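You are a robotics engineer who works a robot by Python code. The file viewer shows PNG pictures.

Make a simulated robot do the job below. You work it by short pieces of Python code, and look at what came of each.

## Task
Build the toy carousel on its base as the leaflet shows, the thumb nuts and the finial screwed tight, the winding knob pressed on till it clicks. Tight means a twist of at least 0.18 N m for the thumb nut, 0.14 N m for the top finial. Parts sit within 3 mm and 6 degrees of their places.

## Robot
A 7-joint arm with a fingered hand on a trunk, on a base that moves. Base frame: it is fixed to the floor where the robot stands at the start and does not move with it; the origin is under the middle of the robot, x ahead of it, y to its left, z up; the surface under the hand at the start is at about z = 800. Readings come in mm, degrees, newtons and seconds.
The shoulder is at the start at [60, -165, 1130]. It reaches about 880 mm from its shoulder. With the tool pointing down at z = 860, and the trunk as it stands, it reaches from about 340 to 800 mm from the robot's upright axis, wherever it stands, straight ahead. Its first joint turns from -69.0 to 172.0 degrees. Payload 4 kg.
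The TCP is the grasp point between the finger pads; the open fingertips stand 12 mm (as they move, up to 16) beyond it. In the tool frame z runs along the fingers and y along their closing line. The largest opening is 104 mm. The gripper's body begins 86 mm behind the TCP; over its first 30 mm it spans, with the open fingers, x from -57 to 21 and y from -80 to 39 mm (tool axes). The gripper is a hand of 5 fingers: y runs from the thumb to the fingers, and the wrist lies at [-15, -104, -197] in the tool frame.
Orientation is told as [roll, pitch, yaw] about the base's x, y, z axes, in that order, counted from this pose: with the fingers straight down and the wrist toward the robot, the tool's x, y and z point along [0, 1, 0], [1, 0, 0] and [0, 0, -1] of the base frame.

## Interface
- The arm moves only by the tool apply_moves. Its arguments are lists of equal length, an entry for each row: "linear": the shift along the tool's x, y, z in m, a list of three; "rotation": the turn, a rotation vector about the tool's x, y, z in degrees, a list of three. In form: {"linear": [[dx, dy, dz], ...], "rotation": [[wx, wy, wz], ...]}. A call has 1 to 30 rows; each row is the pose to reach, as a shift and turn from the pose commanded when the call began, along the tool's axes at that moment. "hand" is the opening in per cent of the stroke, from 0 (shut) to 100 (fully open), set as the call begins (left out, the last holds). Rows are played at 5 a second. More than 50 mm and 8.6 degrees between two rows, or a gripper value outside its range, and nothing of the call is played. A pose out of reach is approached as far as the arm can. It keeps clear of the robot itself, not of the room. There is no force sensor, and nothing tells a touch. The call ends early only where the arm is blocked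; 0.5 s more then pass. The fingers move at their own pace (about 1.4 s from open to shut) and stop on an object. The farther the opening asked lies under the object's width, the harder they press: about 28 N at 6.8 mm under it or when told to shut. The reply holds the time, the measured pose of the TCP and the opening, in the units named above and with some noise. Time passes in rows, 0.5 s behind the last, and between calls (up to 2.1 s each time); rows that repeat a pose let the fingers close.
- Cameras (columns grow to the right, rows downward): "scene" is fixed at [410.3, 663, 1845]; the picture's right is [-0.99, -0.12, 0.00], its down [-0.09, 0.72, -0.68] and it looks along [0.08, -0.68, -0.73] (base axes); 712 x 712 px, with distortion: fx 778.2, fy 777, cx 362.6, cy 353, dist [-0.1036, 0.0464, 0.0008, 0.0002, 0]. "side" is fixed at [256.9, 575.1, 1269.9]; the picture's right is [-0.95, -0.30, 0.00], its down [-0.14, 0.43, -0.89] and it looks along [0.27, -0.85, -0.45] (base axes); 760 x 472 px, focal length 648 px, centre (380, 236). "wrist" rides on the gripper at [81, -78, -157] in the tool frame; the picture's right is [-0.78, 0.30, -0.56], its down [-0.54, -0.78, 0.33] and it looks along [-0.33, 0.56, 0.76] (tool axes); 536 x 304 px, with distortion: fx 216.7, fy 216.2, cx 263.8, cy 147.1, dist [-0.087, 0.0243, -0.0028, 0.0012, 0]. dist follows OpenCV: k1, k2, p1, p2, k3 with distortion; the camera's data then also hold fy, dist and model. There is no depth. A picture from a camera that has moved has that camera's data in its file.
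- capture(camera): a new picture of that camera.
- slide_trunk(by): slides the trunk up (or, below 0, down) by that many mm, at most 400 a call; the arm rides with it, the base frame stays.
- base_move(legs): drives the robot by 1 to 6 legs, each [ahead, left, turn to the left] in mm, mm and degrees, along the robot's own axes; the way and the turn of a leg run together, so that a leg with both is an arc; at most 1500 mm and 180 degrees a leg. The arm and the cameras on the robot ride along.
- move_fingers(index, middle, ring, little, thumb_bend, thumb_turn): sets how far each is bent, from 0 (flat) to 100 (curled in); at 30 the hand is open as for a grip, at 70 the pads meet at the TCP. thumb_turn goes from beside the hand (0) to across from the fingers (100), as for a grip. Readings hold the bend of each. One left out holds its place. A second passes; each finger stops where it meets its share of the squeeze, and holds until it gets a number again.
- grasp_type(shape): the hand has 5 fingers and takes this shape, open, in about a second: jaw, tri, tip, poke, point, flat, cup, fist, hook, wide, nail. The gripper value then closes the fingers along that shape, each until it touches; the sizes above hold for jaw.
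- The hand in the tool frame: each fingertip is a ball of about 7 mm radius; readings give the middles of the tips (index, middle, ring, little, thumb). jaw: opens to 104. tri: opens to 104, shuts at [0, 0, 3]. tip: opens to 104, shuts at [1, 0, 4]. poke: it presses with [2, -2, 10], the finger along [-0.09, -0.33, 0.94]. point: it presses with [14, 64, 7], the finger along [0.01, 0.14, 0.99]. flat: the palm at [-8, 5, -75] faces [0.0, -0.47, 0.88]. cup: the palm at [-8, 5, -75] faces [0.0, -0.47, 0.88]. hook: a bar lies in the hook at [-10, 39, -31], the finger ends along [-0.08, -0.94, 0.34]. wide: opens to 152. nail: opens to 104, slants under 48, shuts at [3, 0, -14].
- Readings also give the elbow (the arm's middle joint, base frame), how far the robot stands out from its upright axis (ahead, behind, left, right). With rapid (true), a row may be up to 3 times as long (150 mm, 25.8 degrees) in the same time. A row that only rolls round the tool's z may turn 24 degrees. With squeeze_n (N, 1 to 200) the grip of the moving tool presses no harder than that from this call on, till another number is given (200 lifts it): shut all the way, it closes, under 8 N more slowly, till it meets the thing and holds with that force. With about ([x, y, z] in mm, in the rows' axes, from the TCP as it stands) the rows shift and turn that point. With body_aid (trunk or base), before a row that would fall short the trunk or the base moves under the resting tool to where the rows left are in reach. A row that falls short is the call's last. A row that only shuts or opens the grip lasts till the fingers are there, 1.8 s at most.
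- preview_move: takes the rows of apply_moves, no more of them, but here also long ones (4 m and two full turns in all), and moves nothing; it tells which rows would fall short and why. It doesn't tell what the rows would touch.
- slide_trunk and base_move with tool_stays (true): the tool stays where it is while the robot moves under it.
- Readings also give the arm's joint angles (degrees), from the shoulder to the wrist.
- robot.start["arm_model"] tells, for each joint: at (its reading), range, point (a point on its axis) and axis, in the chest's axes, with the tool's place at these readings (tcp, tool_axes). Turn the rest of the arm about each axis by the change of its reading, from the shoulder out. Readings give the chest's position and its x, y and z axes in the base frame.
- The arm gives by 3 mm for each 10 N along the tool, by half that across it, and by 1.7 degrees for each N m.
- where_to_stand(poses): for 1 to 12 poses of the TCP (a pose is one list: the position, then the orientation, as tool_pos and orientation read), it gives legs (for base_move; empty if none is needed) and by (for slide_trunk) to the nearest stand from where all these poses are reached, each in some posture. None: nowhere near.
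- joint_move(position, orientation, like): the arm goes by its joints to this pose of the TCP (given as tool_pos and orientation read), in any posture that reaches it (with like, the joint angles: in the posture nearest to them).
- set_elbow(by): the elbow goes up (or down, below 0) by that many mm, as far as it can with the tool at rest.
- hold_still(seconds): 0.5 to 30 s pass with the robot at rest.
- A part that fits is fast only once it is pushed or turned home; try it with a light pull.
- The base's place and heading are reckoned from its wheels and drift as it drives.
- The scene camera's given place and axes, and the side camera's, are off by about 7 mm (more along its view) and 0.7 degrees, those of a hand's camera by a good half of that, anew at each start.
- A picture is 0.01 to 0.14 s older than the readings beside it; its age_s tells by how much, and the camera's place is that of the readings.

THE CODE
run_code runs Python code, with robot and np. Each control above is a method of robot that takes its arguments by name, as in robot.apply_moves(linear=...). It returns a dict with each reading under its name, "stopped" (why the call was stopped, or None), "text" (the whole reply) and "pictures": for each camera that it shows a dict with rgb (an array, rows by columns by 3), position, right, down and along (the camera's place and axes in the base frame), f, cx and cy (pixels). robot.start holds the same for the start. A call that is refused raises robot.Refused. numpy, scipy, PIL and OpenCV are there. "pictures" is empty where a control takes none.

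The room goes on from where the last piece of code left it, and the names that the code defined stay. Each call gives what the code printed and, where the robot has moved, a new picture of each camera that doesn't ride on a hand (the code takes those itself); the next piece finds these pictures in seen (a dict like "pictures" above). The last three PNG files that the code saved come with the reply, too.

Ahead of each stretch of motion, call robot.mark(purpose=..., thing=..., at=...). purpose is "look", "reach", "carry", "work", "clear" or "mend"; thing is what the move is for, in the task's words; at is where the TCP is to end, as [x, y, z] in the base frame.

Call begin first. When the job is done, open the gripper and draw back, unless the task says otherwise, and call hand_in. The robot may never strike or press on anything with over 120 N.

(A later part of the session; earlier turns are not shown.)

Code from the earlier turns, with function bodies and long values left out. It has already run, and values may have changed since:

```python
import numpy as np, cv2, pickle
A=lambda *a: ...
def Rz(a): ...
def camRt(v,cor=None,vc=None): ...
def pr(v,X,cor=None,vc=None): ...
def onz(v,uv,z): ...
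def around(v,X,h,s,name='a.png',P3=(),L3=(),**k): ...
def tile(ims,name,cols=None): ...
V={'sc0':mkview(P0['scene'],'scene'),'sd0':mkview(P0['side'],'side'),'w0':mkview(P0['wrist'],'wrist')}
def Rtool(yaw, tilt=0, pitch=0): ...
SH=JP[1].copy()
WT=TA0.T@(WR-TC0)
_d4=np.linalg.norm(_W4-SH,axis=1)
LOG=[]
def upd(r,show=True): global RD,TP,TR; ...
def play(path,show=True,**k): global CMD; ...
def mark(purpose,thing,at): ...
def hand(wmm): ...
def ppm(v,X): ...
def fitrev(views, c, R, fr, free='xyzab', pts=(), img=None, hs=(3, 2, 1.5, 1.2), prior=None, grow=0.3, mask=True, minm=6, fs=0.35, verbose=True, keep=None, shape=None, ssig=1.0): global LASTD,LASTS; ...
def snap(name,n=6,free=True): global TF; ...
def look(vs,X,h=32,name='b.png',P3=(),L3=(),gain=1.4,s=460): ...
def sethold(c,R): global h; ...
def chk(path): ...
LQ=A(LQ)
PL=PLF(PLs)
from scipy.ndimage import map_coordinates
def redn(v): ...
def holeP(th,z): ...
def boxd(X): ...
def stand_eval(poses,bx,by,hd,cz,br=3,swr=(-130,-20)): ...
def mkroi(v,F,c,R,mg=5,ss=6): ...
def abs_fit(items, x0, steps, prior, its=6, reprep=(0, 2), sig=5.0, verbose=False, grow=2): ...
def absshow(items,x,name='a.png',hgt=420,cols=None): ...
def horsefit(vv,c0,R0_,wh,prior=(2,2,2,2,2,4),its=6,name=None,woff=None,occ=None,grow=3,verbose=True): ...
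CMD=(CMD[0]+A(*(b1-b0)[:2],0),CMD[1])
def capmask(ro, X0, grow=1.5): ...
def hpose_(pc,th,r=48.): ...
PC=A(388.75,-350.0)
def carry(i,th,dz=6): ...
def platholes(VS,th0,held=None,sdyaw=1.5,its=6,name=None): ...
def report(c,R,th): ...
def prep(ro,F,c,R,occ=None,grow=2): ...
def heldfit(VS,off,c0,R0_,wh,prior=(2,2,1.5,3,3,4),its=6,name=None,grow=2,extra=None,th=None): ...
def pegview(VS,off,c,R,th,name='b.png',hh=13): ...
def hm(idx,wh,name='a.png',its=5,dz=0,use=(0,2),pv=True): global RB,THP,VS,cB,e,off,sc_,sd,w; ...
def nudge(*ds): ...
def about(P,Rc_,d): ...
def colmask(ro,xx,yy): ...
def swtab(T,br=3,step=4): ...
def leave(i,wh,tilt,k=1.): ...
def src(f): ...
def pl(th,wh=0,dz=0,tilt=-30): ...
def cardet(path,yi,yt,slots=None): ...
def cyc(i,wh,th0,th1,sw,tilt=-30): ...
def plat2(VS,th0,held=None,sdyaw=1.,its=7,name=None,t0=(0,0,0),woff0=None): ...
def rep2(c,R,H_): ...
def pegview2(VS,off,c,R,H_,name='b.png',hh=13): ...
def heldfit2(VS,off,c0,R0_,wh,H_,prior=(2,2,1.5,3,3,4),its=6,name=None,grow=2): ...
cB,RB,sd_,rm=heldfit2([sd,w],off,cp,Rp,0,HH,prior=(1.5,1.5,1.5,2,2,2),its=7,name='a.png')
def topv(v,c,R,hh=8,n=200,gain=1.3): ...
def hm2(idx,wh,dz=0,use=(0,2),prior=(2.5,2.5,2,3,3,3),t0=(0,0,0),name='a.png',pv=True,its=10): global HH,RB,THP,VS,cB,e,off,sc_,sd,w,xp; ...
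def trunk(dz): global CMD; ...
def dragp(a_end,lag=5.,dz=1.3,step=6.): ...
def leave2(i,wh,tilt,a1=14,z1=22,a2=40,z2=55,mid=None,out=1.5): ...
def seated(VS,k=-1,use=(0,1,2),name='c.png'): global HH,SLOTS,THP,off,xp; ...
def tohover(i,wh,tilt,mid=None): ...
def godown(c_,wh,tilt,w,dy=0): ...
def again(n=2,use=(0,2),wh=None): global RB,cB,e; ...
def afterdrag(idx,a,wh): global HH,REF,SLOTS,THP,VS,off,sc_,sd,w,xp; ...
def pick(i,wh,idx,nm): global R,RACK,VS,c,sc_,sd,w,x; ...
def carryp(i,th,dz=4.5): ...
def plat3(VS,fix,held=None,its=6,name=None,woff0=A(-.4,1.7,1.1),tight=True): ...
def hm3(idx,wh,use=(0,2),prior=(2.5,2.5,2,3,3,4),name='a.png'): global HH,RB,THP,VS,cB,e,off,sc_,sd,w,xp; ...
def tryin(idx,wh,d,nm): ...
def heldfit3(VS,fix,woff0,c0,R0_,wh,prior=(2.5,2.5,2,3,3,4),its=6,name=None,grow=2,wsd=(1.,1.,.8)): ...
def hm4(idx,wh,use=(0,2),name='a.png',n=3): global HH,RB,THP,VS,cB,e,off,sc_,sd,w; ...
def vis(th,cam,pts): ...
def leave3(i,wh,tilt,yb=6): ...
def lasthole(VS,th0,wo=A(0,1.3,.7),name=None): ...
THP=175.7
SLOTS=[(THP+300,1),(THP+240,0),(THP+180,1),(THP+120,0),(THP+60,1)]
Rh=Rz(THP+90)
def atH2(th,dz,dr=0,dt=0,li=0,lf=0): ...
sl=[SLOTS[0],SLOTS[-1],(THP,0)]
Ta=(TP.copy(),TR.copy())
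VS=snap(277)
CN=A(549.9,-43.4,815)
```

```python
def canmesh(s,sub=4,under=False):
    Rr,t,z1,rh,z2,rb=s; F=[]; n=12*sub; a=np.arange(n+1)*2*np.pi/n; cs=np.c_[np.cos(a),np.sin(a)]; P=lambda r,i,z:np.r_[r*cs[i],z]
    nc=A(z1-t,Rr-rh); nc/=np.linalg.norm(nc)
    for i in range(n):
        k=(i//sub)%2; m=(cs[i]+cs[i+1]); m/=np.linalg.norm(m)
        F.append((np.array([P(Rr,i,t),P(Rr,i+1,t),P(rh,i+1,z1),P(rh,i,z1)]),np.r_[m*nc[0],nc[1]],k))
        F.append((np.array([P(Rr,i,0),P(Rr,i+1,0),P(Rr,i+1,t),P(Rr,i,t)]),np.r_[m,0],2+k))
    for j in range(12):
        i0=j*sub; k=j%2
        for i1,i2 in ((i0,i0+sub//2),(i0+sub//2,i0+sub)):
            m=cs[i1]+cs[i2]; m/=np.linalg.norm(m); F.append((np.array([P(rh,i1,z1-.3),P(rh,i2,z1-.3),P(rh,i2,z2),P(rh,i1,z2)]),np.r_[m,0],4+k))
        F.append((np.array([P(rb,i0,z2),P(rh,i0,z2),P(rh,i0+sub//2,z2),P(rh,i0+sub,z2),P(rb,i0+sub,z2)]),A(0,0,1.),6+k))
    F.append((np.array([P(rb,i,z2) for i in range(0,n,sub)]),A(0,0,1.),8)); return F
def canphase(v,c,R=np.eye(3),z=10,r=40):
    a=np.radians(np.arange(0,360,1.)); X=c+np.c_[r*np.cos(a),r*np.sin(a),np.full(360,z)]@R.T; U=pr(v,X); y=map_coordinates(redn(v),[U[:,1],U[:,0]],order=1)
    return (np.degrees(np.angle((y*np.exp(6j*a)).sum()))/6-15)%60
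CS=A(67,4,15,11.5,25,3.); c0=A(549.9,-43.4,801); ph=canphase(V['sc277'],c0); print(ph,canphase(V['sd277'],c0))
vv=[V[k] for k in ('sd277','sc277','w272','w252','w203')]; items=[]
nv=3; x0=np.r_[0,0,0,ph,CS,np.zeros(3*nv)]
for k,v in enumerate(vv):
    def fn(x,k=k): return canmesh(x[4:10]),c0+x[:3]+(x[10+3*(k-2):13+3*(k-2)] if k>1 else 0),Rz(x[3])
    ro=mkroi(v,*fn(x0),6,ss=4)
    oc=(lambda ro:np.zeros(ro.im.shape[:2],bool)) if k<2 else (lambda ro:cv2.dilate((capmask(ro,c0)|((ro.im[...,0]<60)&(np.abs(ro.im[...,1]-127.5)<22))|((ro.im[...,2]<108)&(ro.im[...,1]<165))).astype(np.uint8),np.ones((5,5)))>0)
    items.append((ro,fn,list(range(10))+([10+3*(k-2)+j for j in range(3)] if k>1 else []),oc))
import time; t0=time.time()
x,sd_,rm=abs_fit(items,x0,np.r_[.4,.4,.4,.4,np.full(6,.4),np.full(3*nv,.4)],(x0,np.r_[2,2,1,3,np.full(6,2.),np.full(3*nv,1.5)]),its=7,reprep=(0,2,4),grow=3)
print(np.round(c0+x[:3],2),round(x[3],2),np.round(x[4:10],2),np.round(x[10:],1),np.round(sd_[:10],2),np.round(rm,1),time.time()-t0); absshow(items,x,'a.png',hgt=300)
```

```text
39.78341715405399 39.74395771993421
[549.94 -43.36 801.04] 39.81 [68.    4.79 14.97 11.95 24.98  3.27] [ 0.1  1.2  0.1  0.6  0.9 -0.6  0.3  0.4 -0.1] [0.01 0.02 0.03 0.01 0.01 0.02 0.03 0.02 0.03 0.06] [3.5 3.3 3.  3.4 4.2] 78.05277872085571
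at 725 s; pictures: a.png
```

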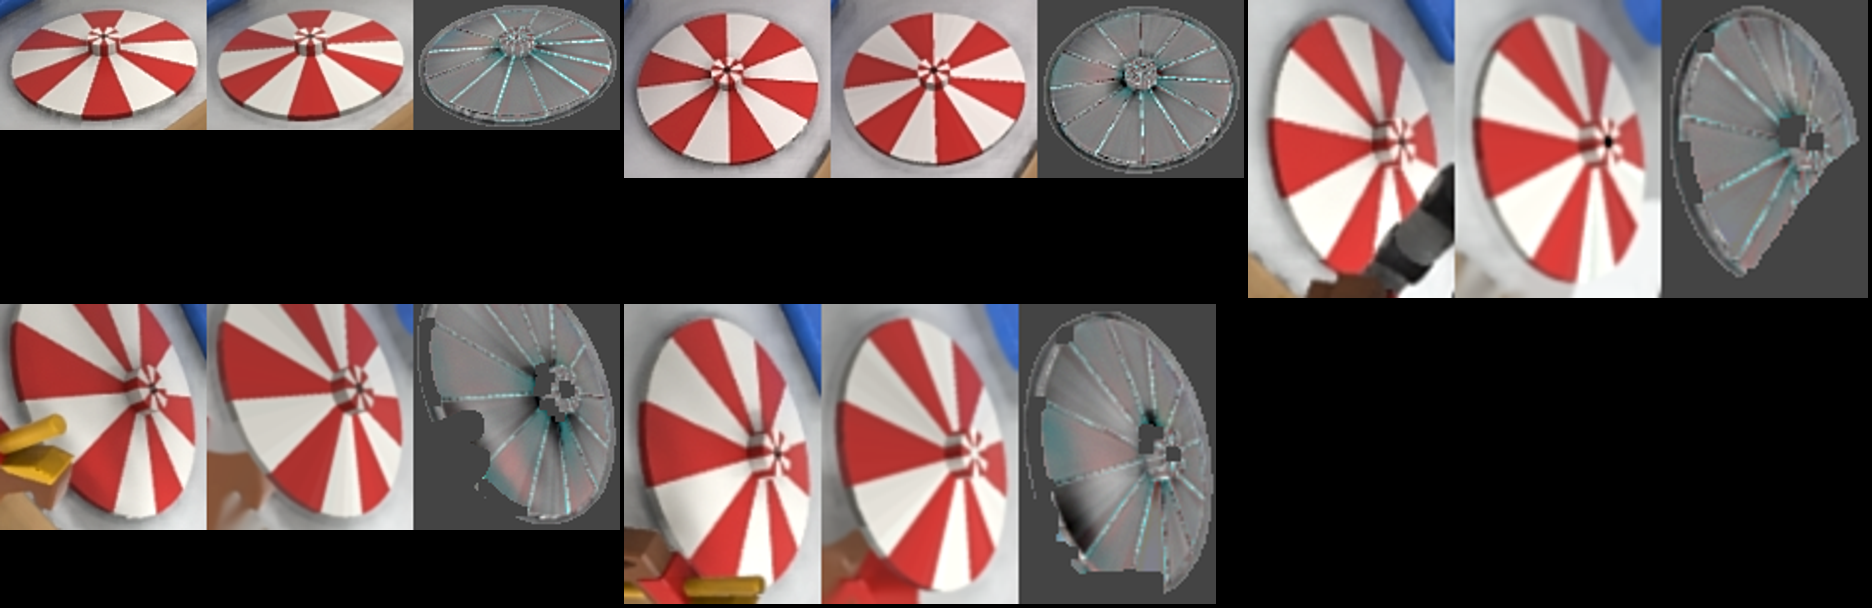

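```python
CS=x[4:10].copy(); CANP=c0+x[:3]; CANPH=x[3]
last=None
for l in LOG:
    if 505<l['t']<590: print(l['t'],l['shape'],l['tool_pos'],l['orientation'],l['grip_width'],[l['fingertips'][k] for k in (0,1,4)],np.round(l['joint angles']).astype(int),l['robot x, y, heading'],round(l['chest position'][2]))
print(PL)
```

```text
, 3.9], [-0.2, -28.5, 3.1]] [-64  42   8 119 -14 -31  72] [128.3, 40.4, 0.1] 1400
512.8 tri [313.4, -317.6, 851.6] [0.1, 0.0, -20.0] 41.7 [[8.9, 28.4, 3.9], [-8.2, 27.9, 3.9], [-0.2, -28.5, 3.1]] [-61  40   6 115 -16 -29  71] [128.3, 40.3, 0.1] 1400
514.1 tri [313.4, -317.6, 851.8] [0.1, 0.0, -20.0] 19.4 [[9.7, 16.6, 3.9], [-8.7, 16.4, 4.0], [0.3, -20.0, 3.1]] [-61  40   6 115 -16 -29  71] [128.4, 40.3, 0.1] 1400
515.2 tri [313.9, -317.1, 857.1] [0.1, 0.1, -20.0] 18.2 [[9.7, 16.6, 3.9], [-9.0, 16.2, 5.2], [-0.4, -17.1, 3.0]] [-62  41   6 116 -16 -30  71] [128.4, 40.3, 0.1] 1400
516.2 tri [313.4, -316.9, 850.7] [0.1, -0.1, -20.0] 18.3 [[9.7, 16.6, 3.9], [-9.2, 15.5, 4.2], [-0.4, -17.1, 3.0]] [-61  40   6 115 -16 -29  71] [128.3, 40.3, 0.1] 1401
518.2 tri [337.1, -269.9, 915.0] [0.2, -0.2, -12.0] 44.0 [[9.0, 28.7, 3.9], [-9.9, 29.1, 4.5], [0.7, -29.7, 2.7]] [-66  48   7 130 -12 -37  68] [128.4, 40.3, 0.1] 1399
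519.1 tip [337.0, -270.1, 914.7] [0.2, -0.2, -12.0] 99.7 [[1.3, 57.5, 1.7], [-8.9, -4.3, -42.8], [0.0, -60.0, 2.8]] [-66  48   7 130 -12 -37  68] [128.3, 40.3, 0.1] 1399
522.8 tip [677.4, -242.7, 847.8] [-55.0, -0.3, 42.9] 49.5 [[0.9, 31.7, 3.9], [-8.6, -3.7, -47.2], [-0.3, -32.7, 3.2]] [  5  35 -36  81 -42 -26  21] [128.3, 40.3, 0.1] 1400
523.9 tip [673.2, -242.2, 820.0] [-55.1, -0.3, 43.0] 49.5 [[0.9, 31.7, 3.9], [-8.6, -3.7, -47.2], [-1.1, -33.2, 3.6]] [  4  30 -32  74 -52 -22  26] [128.4, 40.3, 0.1] 1400
524.6 tip [675.7, -242.0, 818.7] [-55.0, -0.2, 42.9] 50.1 [[0.9, 31.7, 3.9], [-8.6, -3.7, -47.2], [-1.1, -33.2, 3.6]] [  4  30 -32  74 -52 -22  26] [128.3, 40.3, 0.1] 1400
525.7 tip [675.9, -241.5, 819.0] [-55.1, -0.4, 43.0] 26.0 [[-0.3, 21.1, 4.9], [-8.6, -3.7, -47.2], [-0.6, -23.6, 2.8]] [  4  30 -32  74 -52 -22  26] [128.4, 40.3, 0.1] 1400
526.8 tip [676.3, -240.6, 840.7] [-54.8, -0.4, 43.1] 23.5 [[0.2, 17.4, 4.2], [-9.1, -4.4, -53.7], [0.7, -21.5, 3.5]] [  4  33 -34  79 -45 -25  22] [128.4, 40.3, 0.1] 1400
530.0 tip [388.2, -349.1, 1004.7] [-54.5, 1.1, 72.1] 23.4 [[0.0, 16.9, 4.7], [-9.0, -3.0, -59.3], [0.3, -21.7, 2.5]] [-46 106 -49 117 -96 -65  93] [128.3, 40.3, 0.1] 1402
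531.3 tip [387.5, -347.0, 986.0] [-55.2, -0.8, 73.3] 23.4 [[0.0, 16.9, 4.7], [-9.0, -3.0, -59.3], [0.3, -21.7, 2.5]] [ -47  101  -46  112 -101  -62   96] [128.4, 40.3, 0.1] 1402
531.9 tip [385.5, -348.3, 983.3] [-55.2, -0.8, 73.3] 23.4 [[0.0, 16.9, 4.7], [-9.0, -3.0, -59.3], [0.3, -21.7, 2.5]] [ -47  100  -46  112 -102  -62   96] [128.4, 40.3, 0.1] 1402
532.8 tip [386.0, -347.1, 981.0] [-55.2, -0.8, 73.3] 23.3 [[-0.3, 16.0, 4.1], [-9.0, -3.0, -59.3], [-1.2, -20.0, 2.6]] [ -47  100  -46  112 -102  -62   96] [128.4, 40.3, 0.1] 1402
533.5 tip [387.9, -348.7, 982.1] [-55.2, -0.8, 73.3] 23.2 [[0.3, 14.4, 3.2], [-9.0, -3.0, -59.3], [-1.0, -19.5, 1.7]] [ -47  100  -45  112 -102  -62   96] [128.3, 40.3, 0.1] 1402
534.2 tip [387.0, -347.1, 981.6] [-55.9, -1.2, 73.7] 22.4 [[0.3, 14.4, 3.2], [-9.0, -3.0, -59.3], [-1.0, -19.5, 1.7]] [ -47   99  -45  111 -103  -62   96] [128.3, 40.3, 0.1] 1402
534.9 tip [386.4, -347.2, 979.3] [-55.9, -1.2, 73.7] 22.6 [[0.3, 14.4, 3.2], [-9.0, -3.0, -59.3], [-1.0, -19.5, 1.7]] [ -47   99  -45  111 -103  -62   96] [128.4, 40.3, 0.1] 1402
536.8 tip [385.3, -345.7, 957.7] [-55.9, -2.3, 73.7] 20.8 [[0.7, 13.7, 2.5], [-9.0, -3.0, -59.3], [-1.0, -19.5, 1.7]] [ -46   93  -43  107 -107  -58   99] [128.4, 40.3, 0.1] 1402
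538.4 tip [386.1, -345.8, 873.5] [-55.9, -2.3, 73.7] 20.5 [[0.7, 13.7, 2.5], [-9.0, -3.0, -59.3], [0.0, -19.2, 2.9]] [ -47   93  -42  107 -107  -59   99] [128.4, 40.3, 0.1] 1315
539.0 tip [386.3, -347.0, 870.5] [-56.0, -2.5, 73.7] 20.5 [[0.7, 13.7, 2.5], [-9.0, -3.0, -59.3], [-1.2, -18.9, 1.0]] [ -46   92  -42  106 -108  -58   99] [128.3, 40.3, 0.1] 1315
541.1 tip [386.4, -345.8, 869.7] [-55.4, -2.7, 43.2] 18.7 [[1.1, 13.8, 3.9], [-9.0, -2.5, -57.9], [0.8, -18.6, 3.8]] [-44  83 -41 118 -74 -64  77] [128.4, 40.3, 0.1] 1315
542.0 tip [386.6, -345.3, 863.6] [-55.2, -2.4, 43.1] 18.4 [[1.1, 13.8, 3.9], [-9.0, -2.5, -57.9], [0.0, -18.2, 3.6]] [-44  82 -41 118 -74 -63  77] [128.3, 40.3, 0.1] 1316
543.4 tip [388.7, -344.9, 864.1] [-54.9, -2.1, 43.1] 47.7 [[0.1, 30.6, 3.7], [-8.8, -4.4, -47.8], [0.0, -33.2, 3.9]] [-43  83 -41 118 -73 -63  76] [128.4, 40.3, 0.1] 1314
547.8 tip [687.0, -345.8, 846.7] [-57.7, -0.1, 26.5] 49.3 [[-0.4, 32.6, 4.4], [-9.1, -4.6, -47.2], [0.0, -33.2, 3.9]] [  7  44 -32  90 -28 -43  18] [128.4, 40.3, 0.1] 1314
550.7 tip [685.5, -346.3, 847.5] [-57.7, -0.2, 26.5] 49.3 [[-0.4, 32.6, 4.4], [-9.1, -4.6, -47.2], [0.0, -33.2, 3.9]] [  74   50 -136   90  -16  -62   74] [128.4, 40.3, 0.1] 1313
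552.0 tip [705.1, -385.0, 833.7] [-57.7, -0.1, 26.5] 49.3 [[-0.4, 32.6, 4.4], [-9.1, -4.6, -47.2], [0.0, -33.2, 3.9]] [  66   52 -125   80  -20  -53   72] [128.4, 40.3, 0.1] 1314
554.1 tip [705.2, -384.8, 833.8] [-57.7, -0.1, 26.5] 11.7 [[0.6, 11.6, 5.3], [-9.4, -4.1, -51.7], [0.2, -19.3, 2.2]] [  66   52 -125   80  -20  -53   72] [128.4, 40.3, 0.1] 1314
557.7 tip [386.2, -344.3, 1020.9] [-53.7, -0.1, 71.3] 11.8 [[1.2, 9.7, 5.0], [-8.5, -2.8, -58.4], [1.5, -18.8, 3.0]] [  89  141 -126  130  -33   26   17] [128.4, 40.3, 0.1] 1316
560.1 tip [388.6, -346.1, 1008.7] [-58.2, 0.2, 71.3] 11.8 [[1.2, 9.7, 5.0], [-8.5, -2.8, -58.4], [1.5, -18.8, 3.0]] [  91  140 -131  128  -22   24    1] [128.4, 40.3, 0.1] 1316
561.0 tip [387.8, -344.3, 1005.8] [-58.4, 0.5, 71.2] 11.6 [[1.2, 9.7, 5.0], [-8.5, -2.8, -58.4], [1.5, -18.8, 3.0]] [  91  141 -132  128  -23   24    0] [128.4, 40.3, 0.1] 1316
561.8 tip [387.6, -344.8, 1005.4] [-58.2, 0.1, 71.4] 11.8 [[1.2, 9.7, 5.0], [-8.5, -2.8, -58.4], [1.5, -18.8, 3.0]] [  91  141 -132  128  -22   24    1] [128.3, 40.3, 0.1] 1316
562.5 tip [386.8, -343.9, 1003.6] [-58.2, 0.1, 71.4] 11.8 [[1.2, 9.7, 5.0], [-8.5, -2.8, -58.4], [1.5, -18.8, 3.0]] [  92  140 -133  128  -22   24    0] [128.4, 40.3, 0.1] 1316
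563.5 tip [387.1, -345.0, 991.8] [-58.2, 0.1, 71.3] 11.4 [[2.4, 9.1, 3.8], [-8.5, -2.8, -58.4], [0.5, -18.1, 2.7]] [  93  140 -135  126  -23   24   -1] [128.4, 40.3, 0.1] 1316
565.3 tip [387.9, -344.9, 896.1] [-58.2, 0.1, 71.4] 7.5 [[0.7, 7.1, 4.2], [-8.5, -2.8, -58.4], [0.9, -15.9, 2.8]] [  93  140 -135  126  -23   24    0] [128.3, 40.3, 0.1] 1218
566.9 tip [387.3, -344.3, 897.5] [-58.2, 0.1, 71.4] 46.8 [[0.5, 30.9, 4.9], [-7.6, -3.9, -46.8], [0.9, -33.4, 3.0]] [  93  140 -135  126  -23   24   -1] [128.4, 40.3, 0.1] 1218
568.2 tip [341.6, -328.4, 911.2] [-58.2, 0.1, 71.4] 47.2 [[0.5, 30.9, 4.9], [-7.6, -3.9, -46.8], [0.9, -33.4, 3.0]] [  83  146 -133  131  -12   28  -14] [128.3, 40.3, 0.1] 1215
570.0 tip [210.6, -328.2, 910.6] [-58.2, 0.1, 71.3] 47.2 [[0.5, 30.9, 4.9], [-7.6, -3.9, -46.8], [0.9, -33.4, 3.0]] [  83  146 -133  131  -12   28  -14] [-4.3, 39.5, -0.1] 1216
572.6 tip [209.9, -328.0, 1089.5] [-58.2, 0.1, 71.3] 47.2 [[0.5, 30.9, 4.9], [-7.6, -3.9, -46.8], [0.9, -33.4, 3.0]] [  83  146 -133  131  -12   28  -14] [-4.6, 39.4, -0.1] 1393
577.9 tip [386.8, -146.4, 913.4] [7.8, 0.1, -50.4] 28.8 [[-0.5, 21.1, 4.3], [-7.6, -3.9, -46.8], [0.5, -22.3, 3.2]] [  54   50 -108  119   13  -90  143] [-4.6, 39.4, -0.1] 1394
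579.2 tip [383.6, -145.2, 884.4] [9.7, 0.2, -45.4] 28.8 [[-0.5, 21.1, 4.3], [-7.6, -3.9, -46.8], [0.5, -22.3, 3.2]] [  51   50 -111  116    6  -83  144] [-4.6, 39.4, -0.1] 1397
580.9 tip [383.4, -145.3, 884.1] [9.7, 0.2, -45.4] 0.0 [[3.5, 0.0, 3.3], [-7.9, -3.9, -49.6], [-1.4, -9.2, 2.1]] [  51   50 -111  116    6  -83  144] [-4.6, 39.4, -0.1] 1397
582.4 tip [384.6, -143.2, 912.4] [9.7, 0.2, -45.4] 0.0 [[2.4, 0.4, 2.5], [-7.8, -3.8, -53.0], [-1.1, -5.3, 3.6]] [  53   52 -109  120    8  -85  142] [-4.6, 39.4, -0.1] 1397
585.4 tip [385.1, -63.4, 912.8] [9.7, 0.2, -45.4] 0.0 [[2.0, 1.7, 4.1], [-8.4, -4.0, -50.1], [-2.0, -7.1, 3.5]] [  52   52 -109  120    8  -85  142] [-2.4, 118.2, -0.2] 1398
589.7 tip [439.2, -8.1, 871.5] [-30.1, 0.3, -20.6] 25.6 [[0.3, 19.5, 3.5], [-8.0, -4.4, -47.0], [0.3, -20.7, 2.3]] [  60   22 -115   91   28  -96  102] [-2.4, 118.3, -0.3] 1395
[(62.25, 0, 62.25, 9.05), (16, 9.05, 16, 21.1)]
at 725 s; pictures: none, as the robot has not moved
```

```python
last=None
for l in LOG:
    b=l['robot x, y, heading']
    if last is None or np.abs(A(b)-A(last)).max()>8: print(l['t'],b,round(l['chest position'][2]),l['stands out']); last=b
for l in LOG:
    if 478<l['t']<510: print(l['t'],l['shape'],l['tool_pos'],l['orientation'][2],l['grip_width'],[l['fingertips'][k] for k in (0,1,4)],np.round(l['joint angles']).astype(int))
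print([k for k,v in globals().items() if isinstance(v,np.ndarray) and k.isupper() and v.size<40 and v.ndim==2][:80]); print(LQ); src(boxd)
```

```text
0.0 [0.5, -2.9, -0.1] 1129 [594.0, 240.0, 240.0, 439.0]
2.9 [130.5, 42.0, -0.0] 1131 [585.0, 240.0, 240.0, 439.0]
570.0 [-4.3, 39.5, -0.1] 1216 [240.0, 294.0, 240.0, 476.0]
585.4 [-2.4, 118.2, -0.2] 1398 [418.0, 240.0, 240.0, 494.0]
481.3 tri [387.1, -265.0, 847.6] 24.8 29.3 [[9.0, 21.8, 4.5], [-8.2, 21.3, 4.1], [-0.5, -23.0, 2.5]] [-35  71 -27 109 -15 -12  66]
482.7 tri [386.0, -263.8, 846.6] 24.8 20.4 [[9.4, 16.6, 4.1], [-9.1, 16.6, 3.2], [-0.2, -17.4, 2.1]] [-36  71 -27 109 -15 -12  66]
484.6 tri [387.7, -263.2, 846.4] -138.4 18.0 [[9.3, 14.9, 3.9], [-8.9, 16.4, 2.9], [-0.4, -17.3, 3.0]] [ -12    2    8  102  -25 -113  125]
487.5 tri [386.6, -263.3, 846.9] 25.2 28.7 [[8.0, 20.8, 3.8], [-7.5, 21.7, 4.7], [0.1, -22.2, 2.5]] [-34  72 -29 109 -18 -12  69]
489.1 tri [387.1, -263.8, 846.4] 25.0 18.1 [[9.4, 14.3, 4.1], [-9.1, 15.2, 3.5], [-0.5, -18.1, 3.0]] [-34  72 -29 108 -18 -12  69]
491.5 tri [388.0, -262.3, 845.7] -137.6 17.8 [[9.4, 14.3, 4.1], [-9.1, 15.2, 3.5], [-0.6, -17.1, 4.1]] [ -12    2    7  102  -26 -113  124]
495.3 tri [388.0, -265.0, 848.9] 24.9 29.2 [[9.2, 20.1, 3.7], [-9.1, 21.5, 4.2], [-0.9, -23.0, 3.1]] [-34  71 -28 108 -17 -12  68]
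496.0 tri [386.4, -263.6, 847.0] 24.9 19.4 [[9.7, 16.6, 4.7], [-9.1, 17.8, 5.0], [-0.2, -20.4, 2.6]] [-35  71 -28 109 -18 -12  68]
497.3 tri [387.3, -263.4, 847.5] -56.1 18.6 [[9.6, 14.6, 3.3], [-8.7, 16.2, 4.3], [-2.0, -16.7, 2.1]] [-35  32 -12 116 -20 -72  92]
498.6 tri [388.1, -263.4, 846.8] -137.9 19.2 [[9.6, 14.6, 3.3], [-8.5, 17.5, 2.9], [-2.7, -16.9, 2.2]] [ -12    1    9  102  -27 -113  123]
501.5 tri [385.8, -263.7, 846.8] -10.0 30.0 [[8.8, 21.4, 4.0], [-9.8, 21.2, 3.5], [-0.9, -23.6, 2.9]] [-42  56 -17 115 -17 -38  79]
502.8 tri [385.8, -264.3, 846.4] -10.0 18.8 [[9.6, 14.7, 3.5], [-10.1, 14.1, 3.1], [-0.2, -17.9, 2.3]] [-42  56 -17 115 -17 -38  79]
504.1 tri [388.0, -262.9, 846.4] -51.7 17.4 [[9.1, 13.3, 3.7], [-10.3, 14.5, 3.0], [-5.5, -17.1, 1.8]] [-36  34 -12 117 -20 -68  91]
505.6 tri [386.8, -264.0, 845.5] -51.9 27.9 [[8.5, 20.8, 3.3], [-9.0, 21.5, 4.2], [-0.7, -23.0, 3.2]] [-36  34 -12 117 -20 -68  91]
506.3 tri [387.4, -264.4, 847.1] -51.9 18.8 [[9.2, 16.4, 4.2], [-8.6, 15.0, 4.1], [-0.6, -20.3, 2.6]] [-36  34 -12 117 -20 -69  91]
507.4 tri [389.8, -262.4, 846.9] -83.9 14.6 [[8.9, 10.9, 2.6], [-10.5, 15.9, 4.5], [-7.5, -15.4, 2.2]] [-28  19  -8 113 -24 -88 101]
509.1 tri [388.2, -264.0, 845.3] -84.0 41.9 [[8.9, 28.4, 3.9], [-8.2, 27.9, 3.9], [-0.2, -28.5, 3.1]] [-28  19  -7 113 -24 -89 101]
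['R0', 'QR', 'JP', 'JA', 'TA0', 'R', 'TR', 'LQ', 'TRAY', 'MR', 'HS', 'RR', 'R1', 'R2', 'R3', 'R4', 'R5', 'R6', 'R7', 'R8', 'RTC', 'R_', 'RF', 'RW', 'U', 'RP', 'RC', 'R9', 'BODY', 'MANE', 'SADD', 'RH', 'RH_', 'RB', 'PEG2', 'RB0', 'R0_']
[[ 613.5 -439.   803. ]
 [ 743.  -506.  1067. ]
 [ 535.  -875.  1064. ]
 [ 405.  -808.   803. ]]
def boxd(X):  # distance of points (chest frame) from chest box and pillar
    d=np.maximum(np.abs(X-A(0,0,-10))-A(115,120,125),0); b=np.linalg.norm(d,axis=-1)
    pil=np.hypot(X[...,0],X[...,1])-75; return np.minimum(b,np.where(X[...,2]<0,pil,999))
at 725 s; pictures: none, as the robot has not moved
```

```python
sd,sc_=V['sd277'],V['sc277']
for u in ((366,637),(480,425),(592,203)): print(np.round(onz(sc_,A(*u),801)))
print(np.round(onz(sd,A(668,164),801)))
FN=A(779.4,-439.3,820)
ks=[k for k in V if k[0]=='w' and (camRt(V[k])[0].T@(FN-camRt(V[k])[1]))[2]>50 and np.linalg.norm(camRt(V[k])[1]-FN)<420 and 20<pr(V[k],FN)[0]<516 and 20<pr(V[k],FN)[1]<284]
print([(k,round(np.linalg.norm(camRt(V[k])[1]-FN))) for k in ks])
ks=sorted(ks,key=lambda k:np.linalg.norm(camRt(V[k])[1]-FN))[:10]
tile([around(V[k],FN,int(28*ppm(V[k],FN))+1,300/(2*int(28*ppm(V[k],FN))+2),ret=True,gain=1.3) for k in ['sd277','sc277']+ks],'a.png',cols=6); print(ks)
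```

```text
[456. 224. 801.]
[ 310. -167.  801.]
[  70. -837.  801.]
[  71. -829.  801.]
[('w166', 395), ('w167', 395), ('w168', 394), ('w169', 395), ('w182', 327), ('w183', 327), ('w184', 287), ('w185', 287)]
['w185', 'w184', 'w182', 'w183', 'w168', 'w167', 'w166', 'w169']
at 725 s; pictures: a.png
```

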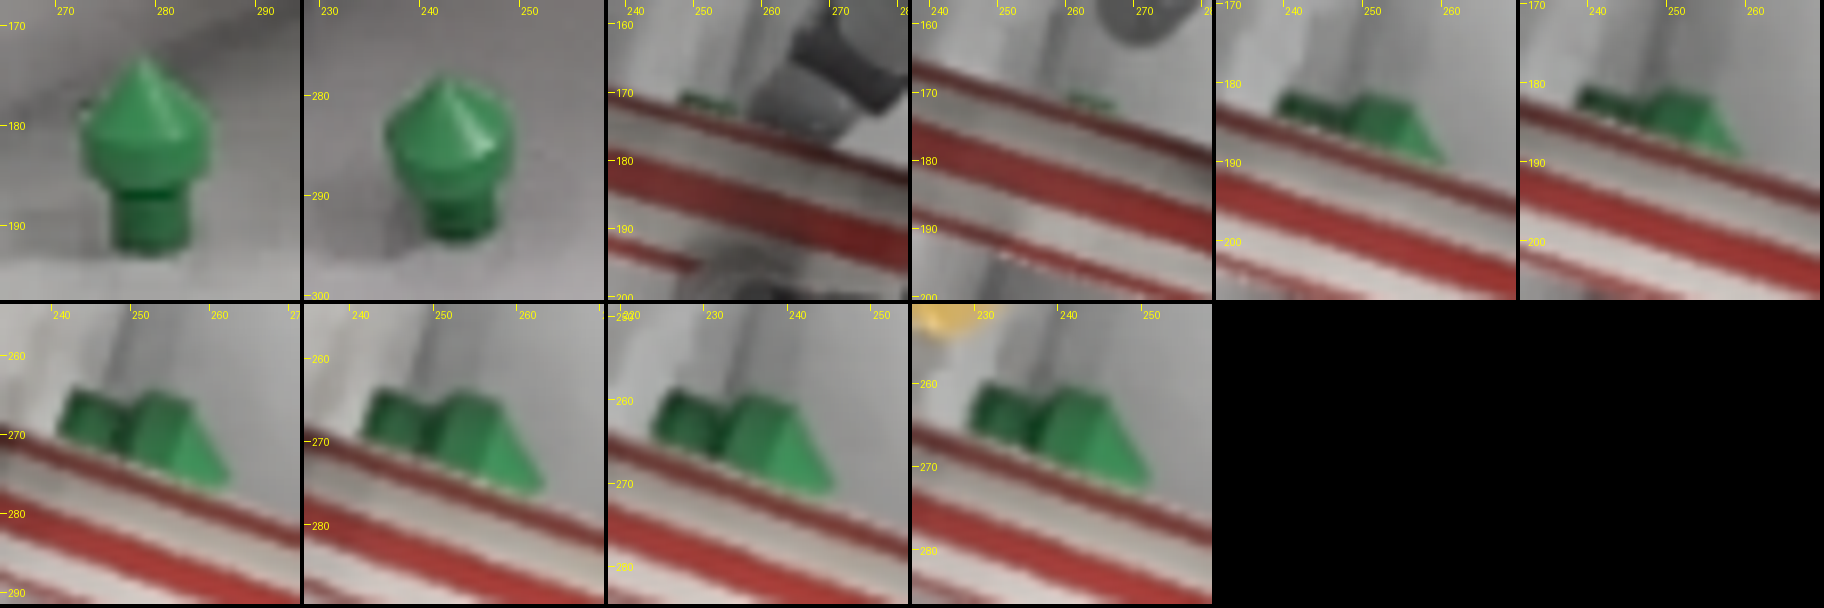

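```python
def revmesh(prof,n=16,parts=None):
    a=np.arange(n+1)*2*np.pi/n; cs=np.c_[np.cos(a),np.sin(a)]*(1+(np.pi/n)**2/3); F=[]
    for k,((r0,z0),(r1,z1)) in enumerate(zip(prof[:-1],prof[1:])):
        nn=A(z1-z0,r0-r1); nn/=np.linalg.norm(nn); pt=k if parts is None else parts[k]
        for i in range(n):
            m=cs[i]+cs[i+1]; m/=np.linalg.norm(m); F.append((np.array([np.r_[r0*cs[i],z0],np.r_[r0*cs[i+1],z0],np.r_[r1*cs[i+1],z1],np.r_[r1*cs[i],z1]]),np.r_[m*nn[0],nn[1]],pt))
    return F
def finmesh(s): rs,z1,Rb,z2,z3,z4=s; return revmesh([(rs,0),(rs,z1),(Rb,z2),(Rb,z3),(.6,z4)])
FS=A(7.5,12,12.5,17,23,38); f0=A(779.4,-439.3,801)
vv=[V[k] for k in ('sd277','sc277','sd260','sc260','w168','w166')]; items=[]; x0=np.r_[0,0,0,FS,np.zeros(6)]
for k,v in enumerate(vv):
    def fn(x,k=k): return finmesh(x[3:9]),f0+x[:3]+(x[9+3*(k-4):12+3*(k-4)] if k>3 else 0),np.eye(3)
    ro=mkroi(v,*fn(x0),7)
    oc=(lambda ro:np.zeros(ro.im.shape[:2],bool)) if k<4 else (lambda ro:(lambda m:np.cumsum(m,0)>0)(cv2.dilate((ro.im[...,1]>137).astype(np.uint8),np.ones((3,3)))>0))
    items.append((ro,fn,list(range(9))+([9+3*(k-4)+j for j in range(3)] if k>3 else []),oc))
x,sd_,rm=abs_fit(items,x0,np.full(15,.5),(x0,np.r_[3,3,.7,np.full(6,2.),np.full(6,2.)]),its=9,reprep=(0,2,4,6),grow=3)
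FS=x[3:9].copy(); FINP=f0+x[:3]; print(np.round(FINP,2),np.round(FS,2),np.round(x[9:],1),np.round(sd_[:9],2),np.round(rm,1)); absshow(items,x,'a.png',hgt=300)
```

```text
[ 780.71 -440.01  801.1 ] [ 7.42 11.84 11.86 15.73 24.6  36.6 ] [ 0.4 -0.7 -1.  -2.2  1.1 -1.9] [0.07 0.13 0.11 0.07 0.19 0.07 0.13 0.12 0.15] [3. 3. 3. 3. 3. 3.]
at 725 s; pictures: a.png
```

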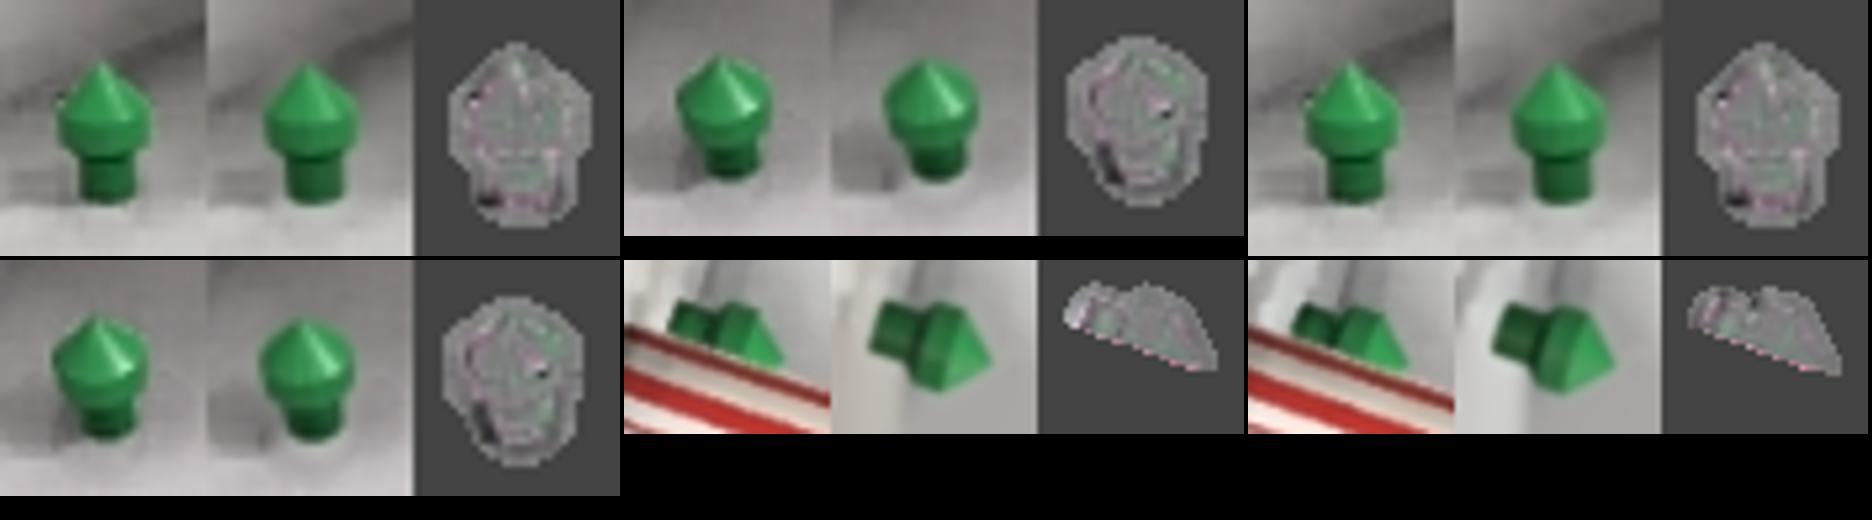

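```python
print(SH,WT,_d4.min(),_d4.max())
def pinch(X,yaw,tilt,pin=A(.3,-2.5,3.3)): R=Rtool(yaw,tilt); return (A(X)-R@pin,R)
AXP_=A(390,-350)
def tab(bx,by,hd,czs=(1390,1250,1100)):
    for cz in czs:
        o=[]
        o.append('pick '+' '.join('%d'%stand_eval([pinch(CANP+A(0,0,21),y,-55)],bx,by,hd,cz,swr=(-150,-10))[0][0] for y in (0,20,40,60)))
        o.append('place '+' '.join('%d'%min(s[0] for s in stand_eval([pinch(A(*AXP_,z),y,-55) for z in (1000,956)],bx,by,hd,cz,swr=(-150,-10))) for y in (30,45,60,75)))
        o.append('fin '+' '.join('%d'%stand_eval([(FINP+A(0,0,24),Rtool(y))],bx,by,hd,cz,swr=(-150,-10))[0][0] for y in (-60,-40,-20)))
        o.append('screw '+' '.join('%d'%stand_eval([(A(*AXP_,985),Rtool(y))],bx,by,hd,cz,swr=(-150,10))[0][0] for y in range(100,-181,-20)))
        print((bx,by,hd,cz),' | '.join(o))
for b in ((-2,118,0),(128,40,0),(90,20,0),(60,-40,0),(150,100,0)): tab(*b)
```

```text
[  57.  -162.4    0.4] [ -15.02 -104.45 -197.3 ] 232.04111705298232 661.2412818145319
(-2, 118, 0, 1390) pick 19 19 19 19 | place 27 32 39 33 | fin -99 -99 -99 | screw 34 40 48 47 46 41 35 32 32 35 30 19 11 1 -2
(-2, 118, 0, 1250) pick 19 19 19 19 | place 11 16 24 34 | fin -99 -99 -99 | screw 25 33 36 38 38 31 25 21 21 21 14 10 8 -2 1
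(-2, 118, 0, 1100) pick 16 19 19 19 | place 6 12 20 21 | fin -99 -99 -99 | screw 9 15 22 26 29 30 25 20 12 1 0 -2 -2 -2 -4
(128, 40, 0, 1390) pick 19 19 19 19 | place 11 15 21 21 | fin -99 -99 -99 | screw 28 28 29 29 23 17 12 9 8 10 14 6 0 8 18
(128, 40, 0, 1250) pick 8 14 19 19 | place -99 -99 4 12 | fin 58 55 48 | screw 14 18 21 18 11 4 -1 -99 -99 -99 0 -1 -6 0 2
(128, 40, 0, 1100) pick 11 10 6 0 | place -99 -99 -1 7 | fin 46 46 47 | screw 3 9 14 16 12 5 0 -99 -99 -99 -18 -16 -18 -17 -14
(90, 20, 0, 1390) pick 19 19 19 19 | place 10 14 19 25 | fin -99 -99 -99 | screw 43 34 33 29 23 17 12 10 10 13 13 5 1 9 19
(90, 20, 0, 1250) pick 10 16 19 19 | place -99 -99 2 10 | fin 56 54 48 | screw 21 25 25 18 11 4 0 -99 -99 0 5 1 -2 6 10
(90, 20, 0, 1100) pick 13 13 13 7 | place -99 -99 -99 5 | fin 47 44 45 | screw 8 15 18 19 12 5 0 -99 -99 -11 -9 -7 -7 -7 -5
(60, -40, 0, 1390) pick 11 19 19 19 | place 9 10 14 19 | fin -99 -99 -99 | screw 41 36 30 24 18 13 10 9 11 15 7 0 8 17 26
(60, -40, 0, 1250) pick 12 17 19 19 | place -99 -99 -99 2 | fin -99 53 49 | screw 30 25 19 12 5 0 -99 -99 -99 2 5 -5 6 12 16
(60, -40, 0, 1100) pick 12 16 19 16 | place -99 -99 -99 -99 | fin 45 46 47 | screw 17 24 20 13 6 0 -99 -99 -99 2 1 0 0 2 3
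(150, 100, 0, 1390) pick 19 19 19 19 | place 17 22 25 17 | fin -99 -99 -99 | screw 24 25 27 29 31 25 19 15 13 14 17 14 6 0 7
(150, 100, 0, 1250) pick 6 19 19 18 | place -1 6 14 23 | fin 59 52 47 | screw 10 14 19 22 21 14 7 2 0 0 1 -3 -4 -5 -3
(150, 100, 0, 1100) pick 9 6 -1 -99 | place -99 0 7 7 | fin 47 46 44 | screw -2 3 9 12 15 14 8 3 0 -4 -14 -18 -13 -9 -7
at 725 s; pictures: none, as the robot has not moved
```

```python
import inspect
print(hand(17),THP,SLOTS)
c0=CMD[0].copy()
wp=[(c0+Rh@A(-0.15*z,-1-0.1*z,z),CMD[1]) for z in (0,4,8,14,22,32,45,60)]
err=TP-CMD[0]; print(err)
cardet([(p+err,R) for p,R in wp],14,-17,slots=SLOTS+[(THP,0)])
print(Rh)
```

```text
16.346153846153847 175.7 [(475.7, 1), (415.7, 0), (355.7, 1), (295.7, 0), (235.7, 1)]
[-3.2  -0.97  1.76]
[ 342. -344.  895.] {'col': (6.1, 'I', 29), 'axle': (11.4, 'R', 99), 'h475': (7.0, 'I', 51), 'h415': (28.1, 'I', 42), 'h355': (54.3, 'I', 37), 'h295': (55.3, 'R', 99), 'h235': (24.5, 'I', 0), 'h175': (2.2, 'I', 0)}
[ 341. -343.  899.] {'col': (6.8, 'I', 29), 'axle': (12.6, 'R', 99), 'h475': (8.5, 'I', 45), 'h415': (29.3, 'I', 40), 'h355': (56.0, 'I', 37), 'h295': (56.3, 'I', 14), 'h235': (25.8, 'I', 0), 'h175': (1.8, 'I', 0)}
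[ 341. -342.  903.] {'col': (7.5, 'I', 29), 'axle': (13.8, 'R', 99), 'h475': (10.0, 'I', 42), 'h415': (30.5, 'I', 37), 'h355': (57.8, 'I', 34), 'h295': (57.3, 'I', 6), 'h235': (27.6, 'I', 0), 'h175': (1.5, 'I', 0)}
[ 340. -341.  909.] {'col': (8.5, 'I', 26), 'axle': (15.7, 'R', 99), 'h475': (12.4, 'I', 37), 'h415': (32.9, 'I', 37), 'h355': (59.6, 'I', 37), 'h295': (59.0, 'I', 3), 'h235': (30.9, 'I', 0), 'h175': (3.2, 'I', 0)}
[ 340. -340.  917.] {'col': (9.9, 'I', 26), 'axle': (17.9, 'I', 26), 'h475': (15.4, 'I', 31), 'h415': (37.2, 'I', 37), 'h355': (62.4, 'I', 37), 'h295': (61.7, 'I', 0), 'h235': (36.3, 'I', 0), 'h175': (4.0, 'I', 0)}
[ 339. -338.  927.] {'col': (12.0, 'I', 17), 'axle': (19.6, 'I', 26), 'h475': (19.9, 'I', 23), 'h415': (43.4, 'I', 29), 'h355': (66.3, 'I', 29), 'h295': (65.9, 'I', 14), 'h235': (41.1, 'I', 0), 'h175': (3.9, 'I', 0)}
[ 338. -336.  940.] {'col': (17.5, 'I', 14), 'axle': (21.8, 'I', 23), 'h475': (26.3, 'I', 12), 'h415': (51.3, 'I', 20), 'h355': (71.8, 'I', 17), 'h295': (70.9, 'I', 12), 'h235': (44.9, 'I', 0), 'h175': (10.1, 'I', 0)}
[ 336. -334.  955.] {'col': (27.7, 'I', 3), 'axle': (24.3, 'I', 23), 'h475': (34.8, 'I', 0), 'h415': (60.8, 'I', 14), 'h355': (79.1, 'I', 14), 'h295': (78.0, 'I', 3), 'h235': (52.8, 'I', 0), 'h175': (23.3, 'I', 0)}
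[[-0.07  1.    0.  ]
 [-1.   -0.07  0.  ]
 [ 0.    0.    1.  ]]
at 725 s; pictures: none, as the robot has not moved
```

```python
c0=CMD[0].copy(); R0=CMD[1].copy()
mark('clear','horse',c0+Rh@A(-9,-7,60))
path=[(c0+Rh@A(0,-0.7,0),R0)]*2+[(c0+Rh@A(-0.15*z,-1-0.1*z,z),R0) for z in (1.5,4,8,14,22,32,45,60)]
chk(path)
play(path[:2],hand=hand(17))
print(RD['fingertips'])
play(path[2:])
VS=snap(278)
SLOTS=SLOTS+[(THP,0)]
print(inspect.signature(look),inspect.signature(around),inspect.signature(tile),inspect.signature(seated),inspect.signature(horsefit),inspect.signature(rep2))
```

```text
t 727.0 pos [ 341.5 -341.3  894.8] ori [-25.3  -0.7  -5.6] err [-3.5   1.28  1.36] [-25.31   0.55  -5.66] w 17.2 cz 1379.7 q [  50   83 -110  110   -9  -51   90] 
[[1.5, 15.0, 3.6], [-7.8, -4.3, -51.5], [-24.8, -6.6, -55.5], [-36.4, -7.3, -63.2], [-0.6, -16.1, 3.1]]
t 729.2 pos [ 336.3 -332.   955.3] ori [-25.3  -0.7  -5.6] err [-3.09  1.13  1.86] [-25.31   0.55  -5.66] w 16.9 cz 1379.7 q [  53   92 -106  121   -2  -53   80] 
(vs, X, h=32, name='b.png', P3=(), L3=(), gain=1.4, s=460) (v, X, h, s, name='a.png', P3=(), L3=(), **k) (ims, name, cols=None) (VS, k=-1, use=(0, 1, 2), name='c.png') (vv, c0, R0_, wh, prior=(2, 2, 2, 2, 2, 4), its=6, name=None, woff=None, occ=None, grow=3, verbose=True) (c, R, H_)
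at 729 s; pictures: scene, side
```

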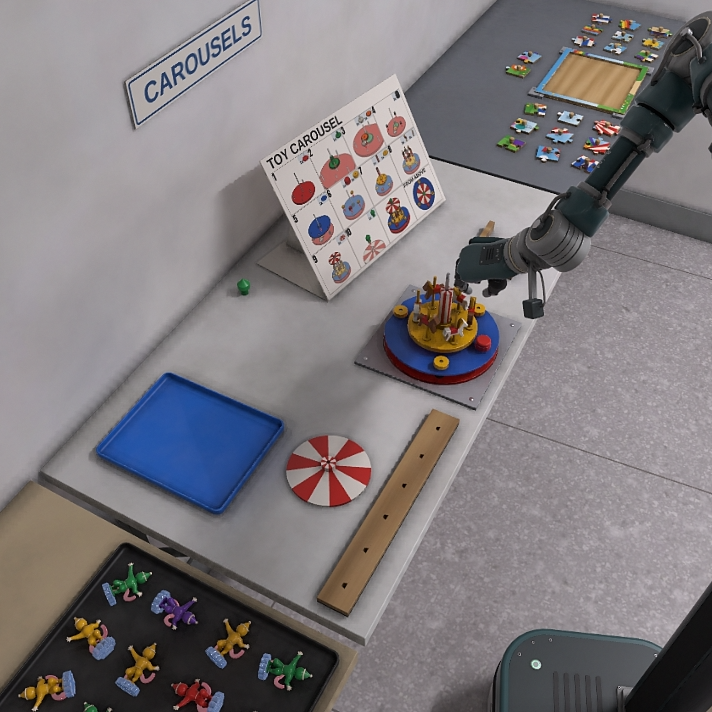

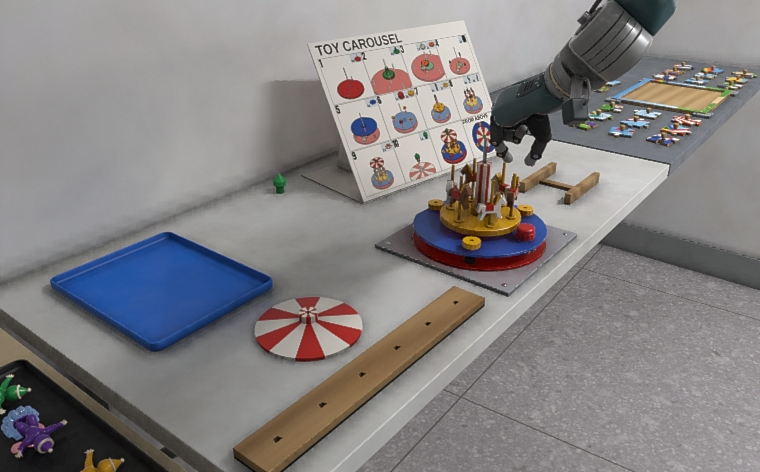

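```python
look(VS,A(*PC,900),h=85,s=640,name='b.png')
try:
    print(seated(VS))
except Exception as e:
    import traceback; traceback.print_exc()
```

```text
code309:87: RuntimeWarning: divide by zero encountered in scalar divide
  dx=np.linalg.solve(Hs,g); x+=dx*min(1.3,6/np.abs(dx/steps).max()) if it<its-2 else dx
holes [0, 0, 0] yaw 115.70+-1.50 shift [0. 0. 0.] tilt [0. 0.] woff [-0.3  1.5  0.5]
tip {'fwd': -0.07, 'inw': -0.03, 'up': -6.85, 'lf': 0.85, 'li': -0.14, 'yaw': -0.55}
{'fwd': np.float64(-0.06739156324281954), 'inw': np.float64(-0.026893908330548097), 'up': np.float64(-6.848276203412411), 'lf': np.float64(0.8458005469150418), 'li': np.float64(-0.13950516209742234), 'yaw': np.float64(-0.546524501891141)}
at 729 s; pictures: b.png, c.png
```

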